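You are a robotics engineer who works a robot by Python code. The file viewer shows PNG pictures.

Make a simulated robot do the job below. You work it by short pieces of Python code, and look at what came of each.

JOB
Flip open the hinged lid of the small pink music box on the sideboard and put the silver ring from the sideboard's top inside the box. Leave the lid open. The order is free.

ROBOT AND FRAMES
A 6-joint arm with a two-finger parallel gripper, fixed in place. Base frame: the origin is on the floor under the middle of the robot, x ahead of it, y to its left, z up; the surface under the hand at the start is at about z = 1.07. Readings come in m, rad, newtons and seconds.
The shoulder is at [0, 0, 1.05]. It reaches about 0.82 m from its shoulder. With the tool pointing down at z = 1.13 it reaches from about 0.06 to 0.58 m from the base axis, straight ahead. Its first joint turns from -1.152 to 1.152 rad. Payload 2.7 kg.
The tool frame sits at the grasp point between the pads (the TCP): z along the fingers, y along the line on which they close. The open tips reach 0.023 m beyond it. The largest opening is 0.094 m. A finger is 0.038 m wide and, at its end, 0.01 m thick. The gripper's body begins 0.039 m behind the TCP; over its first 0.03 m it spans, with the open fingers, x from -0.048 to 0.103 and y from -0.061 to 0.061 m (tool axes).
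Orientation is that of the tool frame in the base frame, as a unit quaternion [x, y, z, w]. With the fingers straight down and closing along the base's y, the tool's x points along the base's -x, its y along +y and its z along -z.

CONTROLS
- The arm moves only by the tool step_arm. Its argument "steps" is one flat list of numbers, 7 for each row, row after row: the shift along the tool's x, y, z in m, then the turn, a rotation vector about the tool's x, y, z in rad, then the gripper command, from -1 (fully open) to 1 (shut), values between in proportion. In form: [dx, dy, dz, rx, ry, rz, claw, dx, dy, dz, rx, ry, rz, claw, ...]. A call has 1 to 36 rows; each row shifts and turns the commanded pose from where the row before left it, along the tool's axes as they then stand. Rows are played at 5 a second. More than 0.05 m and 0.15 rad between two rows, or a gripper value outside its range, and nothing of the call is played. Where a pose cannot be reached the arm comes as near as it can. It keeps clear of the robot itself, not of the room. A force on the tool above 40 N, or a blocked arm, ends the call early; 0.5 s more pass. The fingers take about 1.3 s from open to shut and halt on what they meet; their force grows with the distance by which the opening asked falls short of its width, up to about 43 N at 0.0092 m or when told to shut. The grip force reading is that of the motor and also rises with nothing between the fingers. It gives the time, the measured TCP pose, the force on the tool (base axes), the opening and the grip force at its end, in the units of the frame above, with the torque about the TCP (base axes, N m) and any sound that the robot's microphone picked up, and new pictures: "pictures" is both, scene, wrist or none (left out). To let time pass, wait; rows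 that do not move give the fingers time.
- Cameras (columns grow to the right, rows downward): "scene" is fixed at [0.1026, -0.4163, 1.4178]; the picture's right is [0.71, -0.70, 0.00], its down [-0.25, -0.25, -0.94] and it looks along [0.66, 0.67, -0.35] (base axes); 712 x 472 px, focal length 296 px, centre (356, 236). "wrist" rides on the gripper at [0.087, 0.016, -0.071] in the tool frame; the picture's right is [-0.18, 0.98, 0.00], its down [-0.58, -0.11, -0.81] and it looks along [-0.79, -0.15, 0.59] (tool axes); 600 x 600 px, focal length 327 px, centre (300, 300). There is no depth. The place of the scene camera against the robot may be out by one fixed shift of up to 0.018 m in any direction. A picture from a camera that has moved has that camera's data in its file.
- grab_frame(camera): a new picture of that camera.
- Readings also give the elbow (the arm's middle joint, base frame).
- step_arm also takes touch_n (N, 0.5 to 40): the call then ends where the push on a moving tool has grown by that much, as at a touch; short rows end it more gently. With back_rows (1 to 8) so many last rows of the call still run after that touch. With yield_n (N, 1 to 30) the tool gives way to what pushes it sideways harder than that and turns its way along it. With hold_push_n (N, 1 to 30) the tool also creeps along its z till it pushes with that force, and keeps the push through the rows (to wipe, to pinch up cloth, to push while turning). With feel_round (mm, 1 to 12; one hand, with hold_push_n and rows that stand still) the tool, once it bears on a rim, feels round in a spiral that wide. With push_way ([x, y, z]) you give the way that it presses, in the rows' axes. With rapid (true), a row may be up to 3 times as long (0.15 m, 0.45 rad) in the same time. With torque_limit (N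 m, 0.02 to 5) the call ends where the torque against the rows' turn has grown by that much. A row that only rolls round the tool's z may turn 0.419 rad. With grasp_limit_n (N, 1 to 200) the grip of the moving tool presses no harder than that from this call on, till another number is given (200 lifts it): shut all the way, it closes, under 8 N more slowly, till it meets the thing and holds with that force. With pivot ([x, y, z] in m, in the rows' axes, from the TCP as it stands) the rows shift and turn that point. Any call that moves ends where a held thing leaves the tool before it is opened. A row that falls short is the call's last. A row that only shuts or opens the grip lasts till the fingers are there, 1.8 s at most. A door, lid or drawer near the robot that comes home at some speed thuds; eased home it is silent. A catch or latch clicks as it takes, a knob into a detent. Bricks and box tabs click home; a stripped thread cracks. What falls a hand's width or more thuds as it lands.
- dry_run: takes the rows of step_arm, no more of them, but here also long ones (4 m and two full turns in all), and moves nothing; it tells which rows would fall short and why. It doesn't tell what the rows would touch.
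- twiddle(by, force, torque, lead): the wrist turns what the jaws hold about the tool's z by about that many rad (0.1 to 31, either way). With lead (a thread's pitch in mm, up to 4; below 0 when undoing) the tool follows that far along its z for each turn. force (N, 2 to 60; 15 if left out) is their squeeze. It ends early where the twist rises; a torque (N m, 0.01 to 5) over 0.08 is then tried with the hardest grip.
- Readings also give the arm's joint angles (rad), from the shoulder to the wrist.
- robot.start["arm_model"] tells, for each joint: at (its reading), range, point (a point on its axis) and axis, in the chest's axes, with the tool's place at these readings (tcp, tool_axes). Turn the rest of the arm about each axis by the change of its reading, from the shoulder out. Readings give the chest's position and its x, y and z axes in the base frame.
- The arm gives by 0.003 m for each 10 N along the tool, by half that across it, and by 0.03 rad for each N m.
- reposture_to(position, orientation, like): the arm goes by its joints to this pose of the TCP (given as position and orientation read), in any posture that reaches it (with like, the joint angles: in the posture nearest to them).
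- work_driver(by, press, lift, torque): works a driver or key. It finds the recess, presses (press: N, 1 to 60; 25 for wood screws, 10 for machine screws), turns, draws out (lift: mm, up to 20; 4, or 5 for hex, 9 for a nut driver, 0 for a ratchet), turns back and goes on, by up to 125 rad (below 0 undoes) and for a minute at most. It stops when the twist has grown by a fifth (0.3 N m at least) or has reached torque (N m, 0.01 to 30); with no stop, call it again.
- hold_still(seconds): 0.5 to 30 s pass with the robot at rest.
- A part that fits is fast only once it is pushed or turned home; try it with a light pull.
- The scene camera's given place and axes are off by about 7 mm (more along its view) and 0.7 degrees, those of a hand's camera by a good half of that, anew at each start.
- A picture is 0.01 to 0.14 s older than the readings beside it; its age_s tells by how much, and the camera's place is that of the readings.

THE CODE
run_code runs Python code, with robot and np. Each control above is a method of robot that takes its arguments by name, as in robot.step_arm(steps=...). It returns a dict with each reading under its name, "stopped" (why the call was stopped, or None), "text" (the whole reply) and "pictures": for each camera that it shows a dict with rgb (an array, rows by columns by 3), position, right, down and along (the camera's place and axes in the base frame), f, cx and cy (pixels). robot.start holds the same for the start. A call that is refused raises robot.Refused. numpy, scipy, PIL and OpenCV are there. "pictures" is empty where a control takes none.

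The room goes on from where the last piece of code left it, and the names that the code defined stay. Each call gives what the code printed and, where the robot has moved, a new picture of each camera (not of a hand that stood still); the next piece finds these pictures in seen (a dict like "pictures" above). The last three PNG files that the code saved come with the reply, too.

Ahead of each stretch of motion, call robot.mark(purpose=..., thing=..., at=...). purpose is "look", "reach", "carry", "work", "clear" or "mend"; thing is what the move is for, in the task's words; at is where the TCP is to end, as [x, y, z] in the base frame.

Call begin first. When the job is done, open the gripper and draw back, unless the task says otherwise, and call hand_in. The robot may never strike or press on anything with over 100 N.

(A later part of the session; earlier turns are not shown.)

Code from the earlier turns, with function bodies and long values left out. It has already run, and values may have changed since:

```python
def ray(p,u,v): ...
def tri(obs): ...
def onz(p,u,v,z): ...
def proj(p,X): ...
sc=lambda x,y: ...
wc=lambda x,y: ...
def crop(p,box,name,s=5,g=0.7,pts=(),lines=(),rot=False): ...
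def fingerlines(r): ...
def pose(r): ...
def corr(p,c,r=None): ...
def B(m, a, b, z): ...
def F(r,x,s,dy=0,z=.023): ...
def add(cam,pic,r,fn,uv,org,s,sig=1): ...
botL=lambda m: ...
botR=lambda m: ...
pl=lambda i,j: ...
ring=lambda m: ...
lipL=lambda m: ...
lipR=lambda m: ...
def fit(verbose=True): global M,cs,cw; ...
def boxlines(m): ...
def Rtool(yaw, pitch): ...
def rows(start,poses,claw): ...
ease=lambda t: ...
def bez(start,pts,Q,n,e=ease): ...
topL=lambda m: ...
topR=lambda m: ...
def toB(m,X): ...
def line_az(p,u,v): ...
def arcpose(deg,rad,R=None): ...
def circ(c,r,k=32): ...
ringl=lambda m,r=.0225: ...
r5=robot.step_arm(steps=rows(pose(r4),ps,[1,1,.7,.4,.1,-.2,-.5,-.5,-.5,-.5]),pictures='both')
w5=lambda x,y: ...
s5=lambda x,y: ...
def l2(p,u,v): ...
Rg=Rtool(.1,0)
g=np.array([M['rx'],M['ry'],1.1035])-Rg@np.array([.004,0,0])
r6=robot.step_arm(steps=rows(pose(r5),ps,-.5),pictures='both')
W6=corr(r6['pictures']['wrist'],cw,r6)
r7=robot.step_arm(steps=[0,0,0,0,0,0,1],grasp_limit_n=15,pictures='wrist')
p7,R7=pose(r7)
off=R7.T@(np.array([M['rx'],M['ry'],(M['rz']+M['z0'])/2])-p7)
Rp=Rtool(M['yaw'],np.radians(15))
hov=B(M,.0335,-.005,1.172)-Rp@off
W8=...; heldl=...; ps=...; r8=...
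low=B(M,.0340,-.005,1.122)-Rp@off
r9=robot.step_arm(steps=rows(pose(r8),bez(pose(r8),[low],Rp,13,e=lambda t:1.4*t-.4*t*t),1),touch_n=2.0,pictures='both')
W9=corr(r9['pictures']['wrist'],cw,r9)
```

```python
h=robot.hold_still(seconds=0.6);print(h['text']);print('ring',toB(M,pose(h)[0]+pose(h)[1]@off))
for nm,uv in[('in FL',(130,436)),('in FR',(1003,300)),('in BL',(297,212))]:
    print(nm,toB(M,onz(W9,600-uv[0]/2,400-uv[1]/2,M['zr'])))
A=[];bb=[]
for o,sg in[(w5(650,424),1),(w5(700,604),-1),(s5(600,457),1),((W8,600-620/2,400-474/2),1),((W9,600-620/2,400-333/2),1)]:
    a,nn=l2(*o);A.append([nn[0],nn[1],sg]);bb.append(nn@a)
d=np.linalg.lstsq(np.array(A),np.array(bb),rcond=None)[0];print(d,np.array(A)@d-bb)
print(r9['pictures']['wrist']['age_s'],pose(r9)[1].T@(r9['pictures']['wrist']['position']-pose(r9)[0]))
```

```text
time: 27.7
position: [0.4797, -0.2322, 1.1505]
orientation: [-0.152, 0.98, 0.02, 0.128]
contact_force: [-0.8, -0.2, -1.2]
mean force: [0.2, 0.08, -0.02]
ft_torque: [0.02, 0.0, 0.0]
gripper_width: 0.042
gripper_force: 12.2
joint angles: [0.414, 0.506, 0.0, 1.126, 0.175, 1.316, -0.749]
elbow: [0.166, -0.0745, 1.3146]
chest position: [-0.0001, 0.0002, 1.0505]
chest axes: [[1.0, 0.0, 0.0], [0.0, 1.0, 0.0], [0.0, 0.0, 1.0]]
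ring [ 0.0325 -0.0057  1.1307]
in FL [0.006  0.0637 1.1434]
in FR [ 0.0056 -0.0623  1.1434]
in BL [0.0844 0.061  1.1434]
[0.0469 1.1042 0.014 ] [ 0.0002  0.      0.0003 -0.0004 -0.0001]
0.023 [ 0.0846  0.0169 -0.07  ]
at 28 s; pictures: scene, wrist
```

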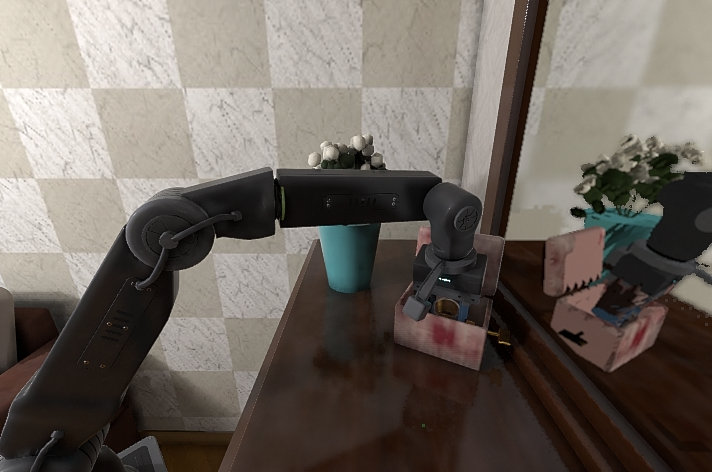

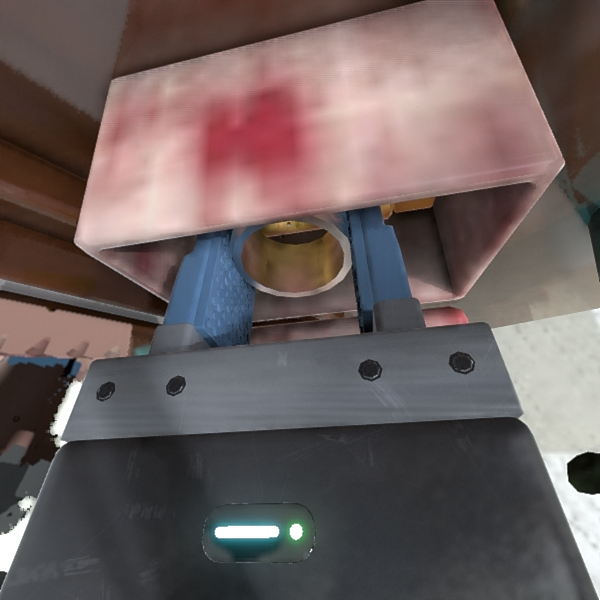

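```python
robot.mark(purpose='clear',thing='silver ring',at=list(map(float,h['position'])))
r10=robot.step_arm(steps=[0,0,0,0,0,0,-.25],pictures='both')
print(r10['text'])
W10=corr(r10['pictures']['wrist'],cw,r10)
crop(W10,(0,0,600,400),'w.png',2,rot=True,g=.8)
crop(r10['pictures']['scene'],(370,220,712,400),'s.png',4)
```

```text
time: 28.5
position: [0.4796, -0.2322, 1.1505]
orientation: [-0.153, 0.979, 0.02, 0.131]
contact_force: [-0.6, -0.8, -0.9]
mean force: [0.12, -0.15, 0.05]
ft_torque: [0.01, -0.02, -0.08]
gripper_width: 0.0593
gripper_force: 0.0
joint angles: [0.415, 0.504, 0.0, 1.126, 0.182, 1.316, -0.756]
elbow: [0.1636, -0.0737, 1.3155]
joints allow a turn about the tool's z of: [3.665, -2.094]
chest position: [-0.0001, 0.0002, 1.0505]
chest axes: [[1.0, 0.0, 0.0], [0.0, 1.0, 0.0], [0.0, 0.0, 1.0]]
at 29 s; pictures: scene, wrist, w.png, s.png
```

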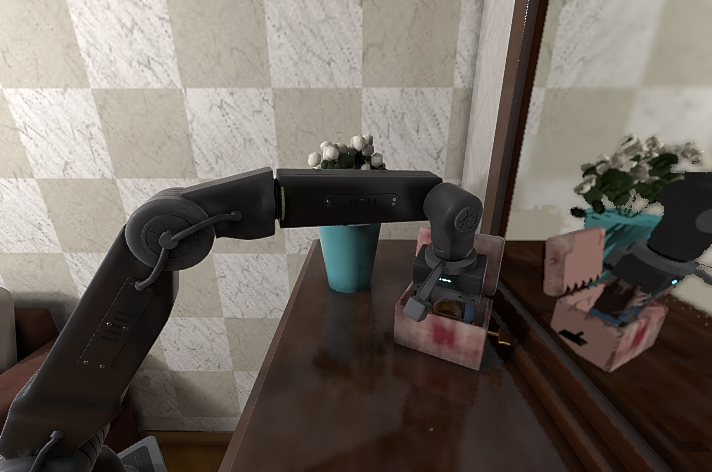

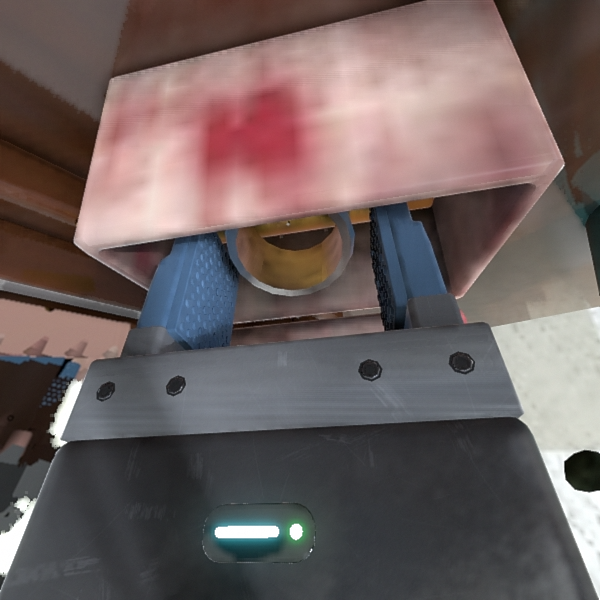

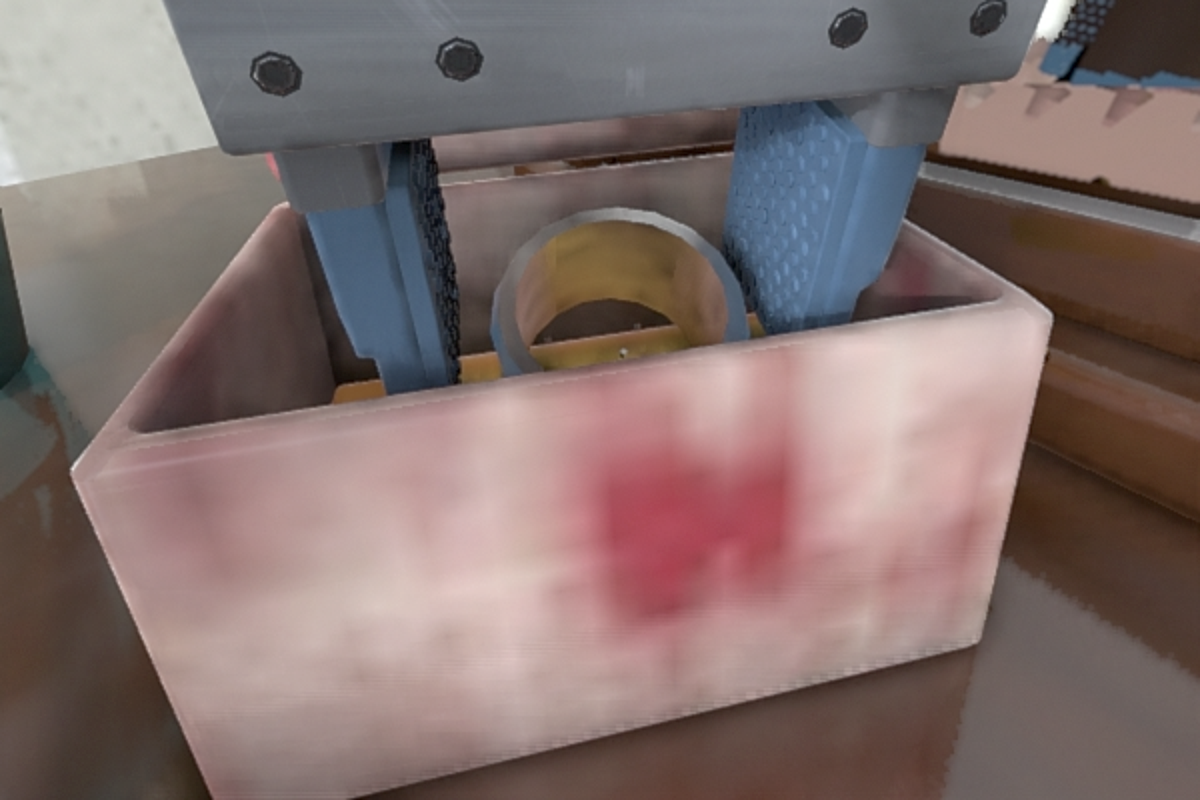

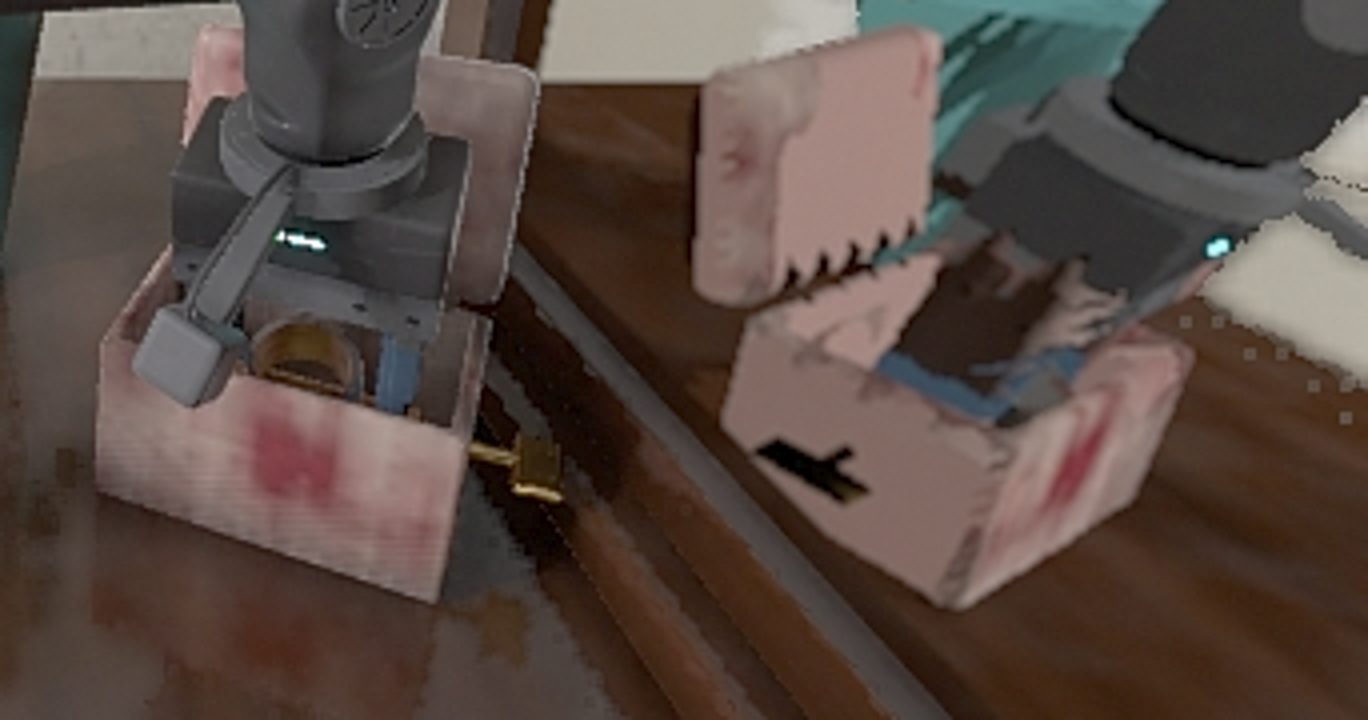

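```python
p,R=pose(r10)
end=B(M,-.03,-.005,1.30)
robot.mark(purpose='clear',thing='music box',at=end.tolist())
r11=robot.step_arm(steps=rows(pose(r10),bez(pose(r10),[p-.09*R[:,2],end],R,9),[-.25]*4+[-.6]+[-1]*4),pictures='both')
print(r11['text'])
W11=corr(r11['pictures']['wrist'],cw,r11);S11=corr(r11['pictures']['scene'],cs)
crop(W11,(100,0,500,300),'w.png',3,lines=boxlines(M)[:4],rot=True,g=.8)
crop(S11,(370,220,540,390),'s.png',7,lines=boxlines(M)[:1])
```

```text
time: 30.7
position: [0.4209, -0.2485, 1.3017]
orientation: [-0.153, 0.979, 0.02, 0.131]
contact_force: [-0.3, 0.3, 0.5]
ft_torque: [0.01, 0.0, -0.01]
gripper_width: 0.0939
gripper_force: 0.0
joint angles: [0.504, 0.483, 0.0, 0.667, 0.197, 1.805, -0.752]
elbow: [0.1499, -0.084, 1.318]
joints allow a turn about the tool's z of: [3.665, -2.269]
chest position: [-0.0001, 0.0002, 1.0505]
chest axes: [[1.0, 0.0, 0.0], [0.0, 1.0, 0.0], [0.0, 0.0, 1.0]]
at 31 s; pictures: scene, wrist, w.png, s.png
```

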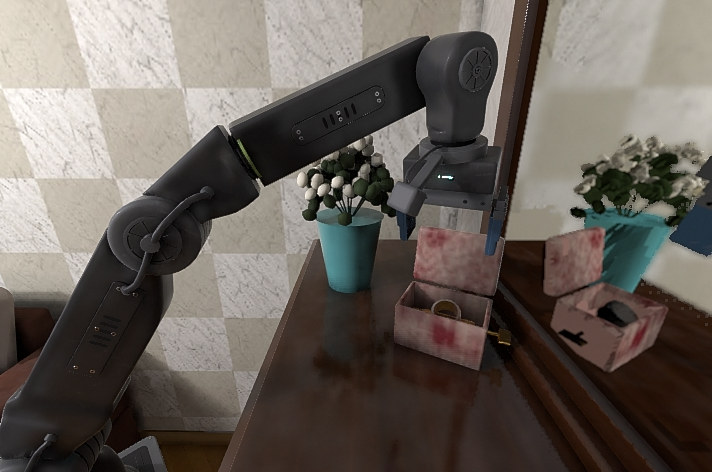

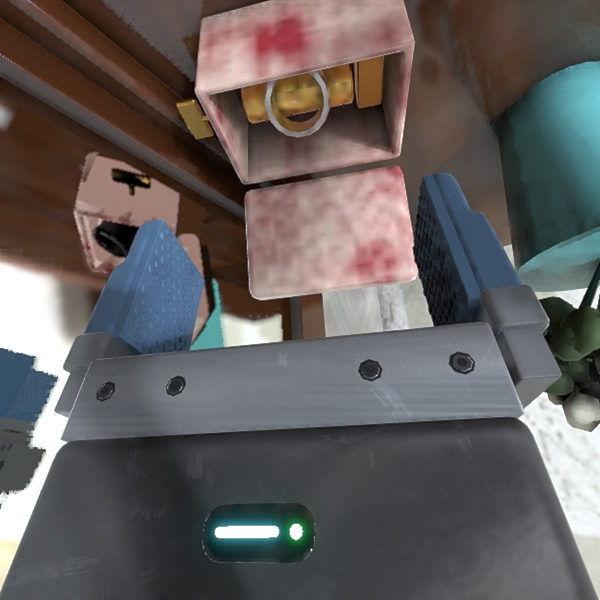

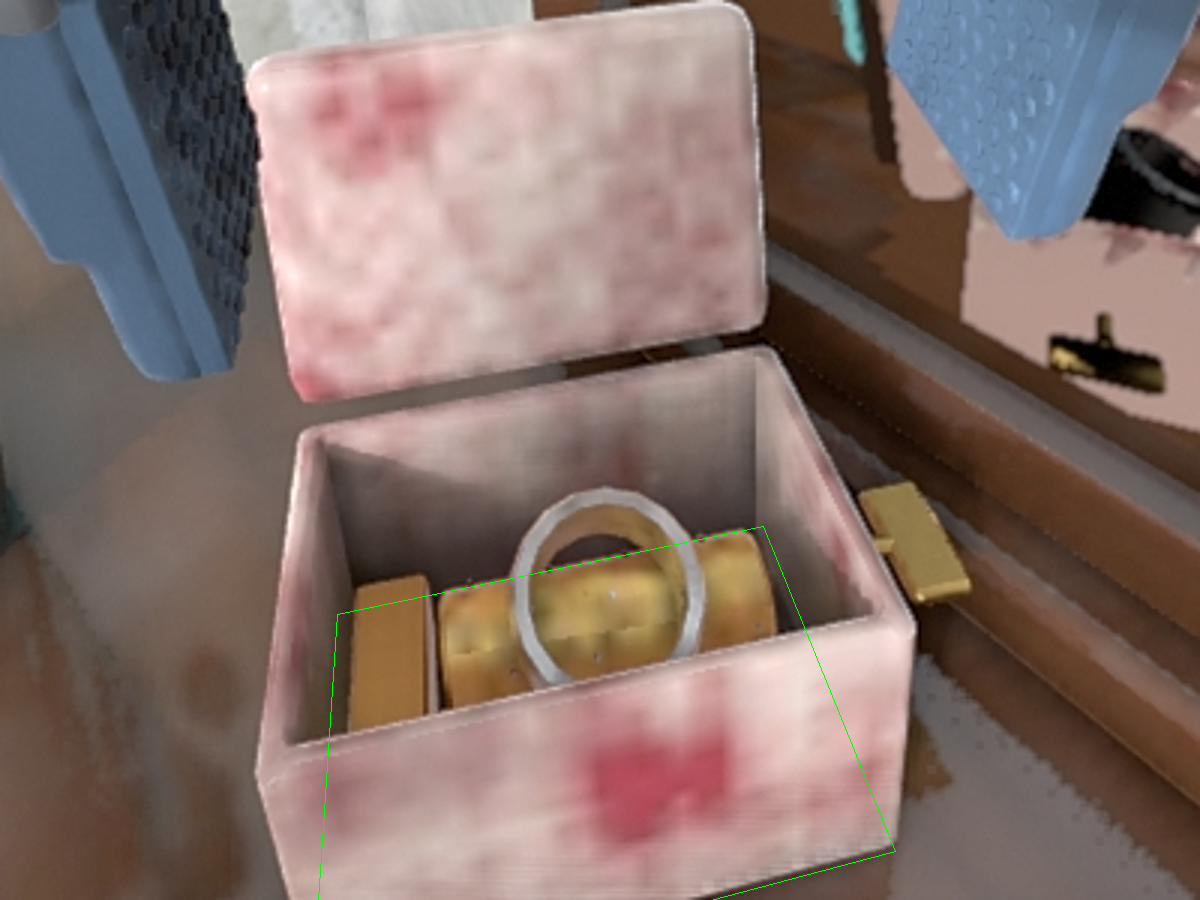

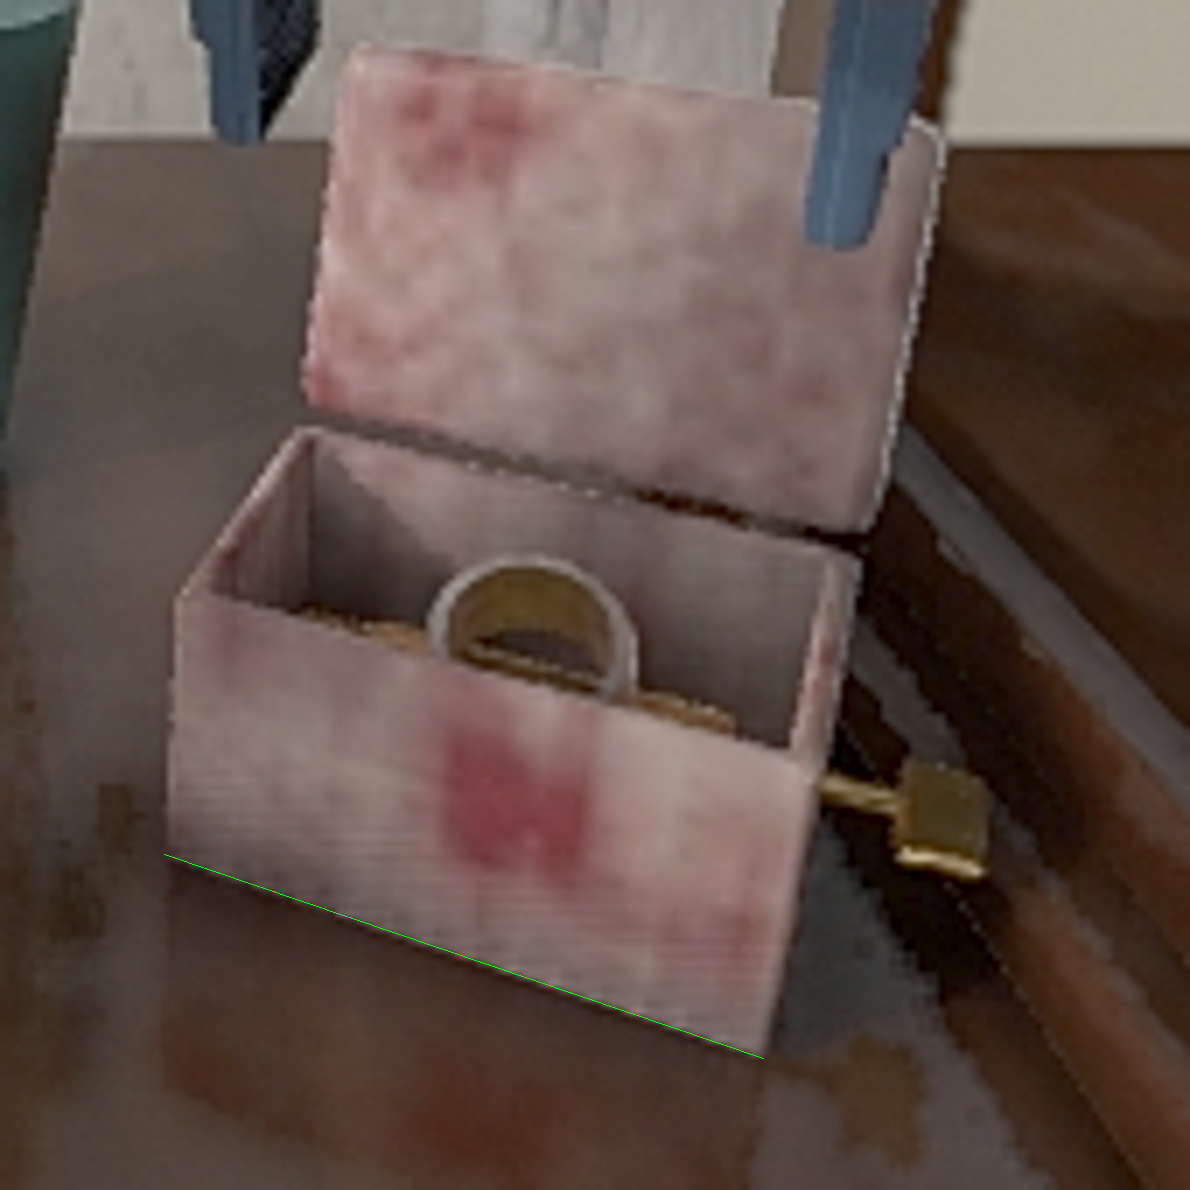

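```python
w=lambda x,y:(W11,500-x/3,300-y/3);s=lambda x,y:(S11,370+x/7,220+y/7)
print('ring upper face centre',toB(M,tri([w(608,590),s(533,660)])[0]),'highest edge',toB(M,tri([w(595,489),s(550,556)])[0]),'rim',M['zr'])
a=toB(M,tri([w(255,62),s(358,48)])[0]);b=toB(M,tri([w(300,400),s(305,402)])[0]);print(a,b,np.degrees(np.arctan2(a[2]-b[2],b[0]-a[0])))
```

```text
ring upper face centre [ 0.0364 -0.007   1.1291] highest edge [ 0.0454 -0.0067  1.1521] rim 1.1434256973565398
[0.1313 0.0704 1.2395] [0.1033 0.0699 1.1451] 106.54537349434956
at 31 s; pictures: none, as the robot has not moved
```

Request:
hand_in()

```text
Handed in.
```

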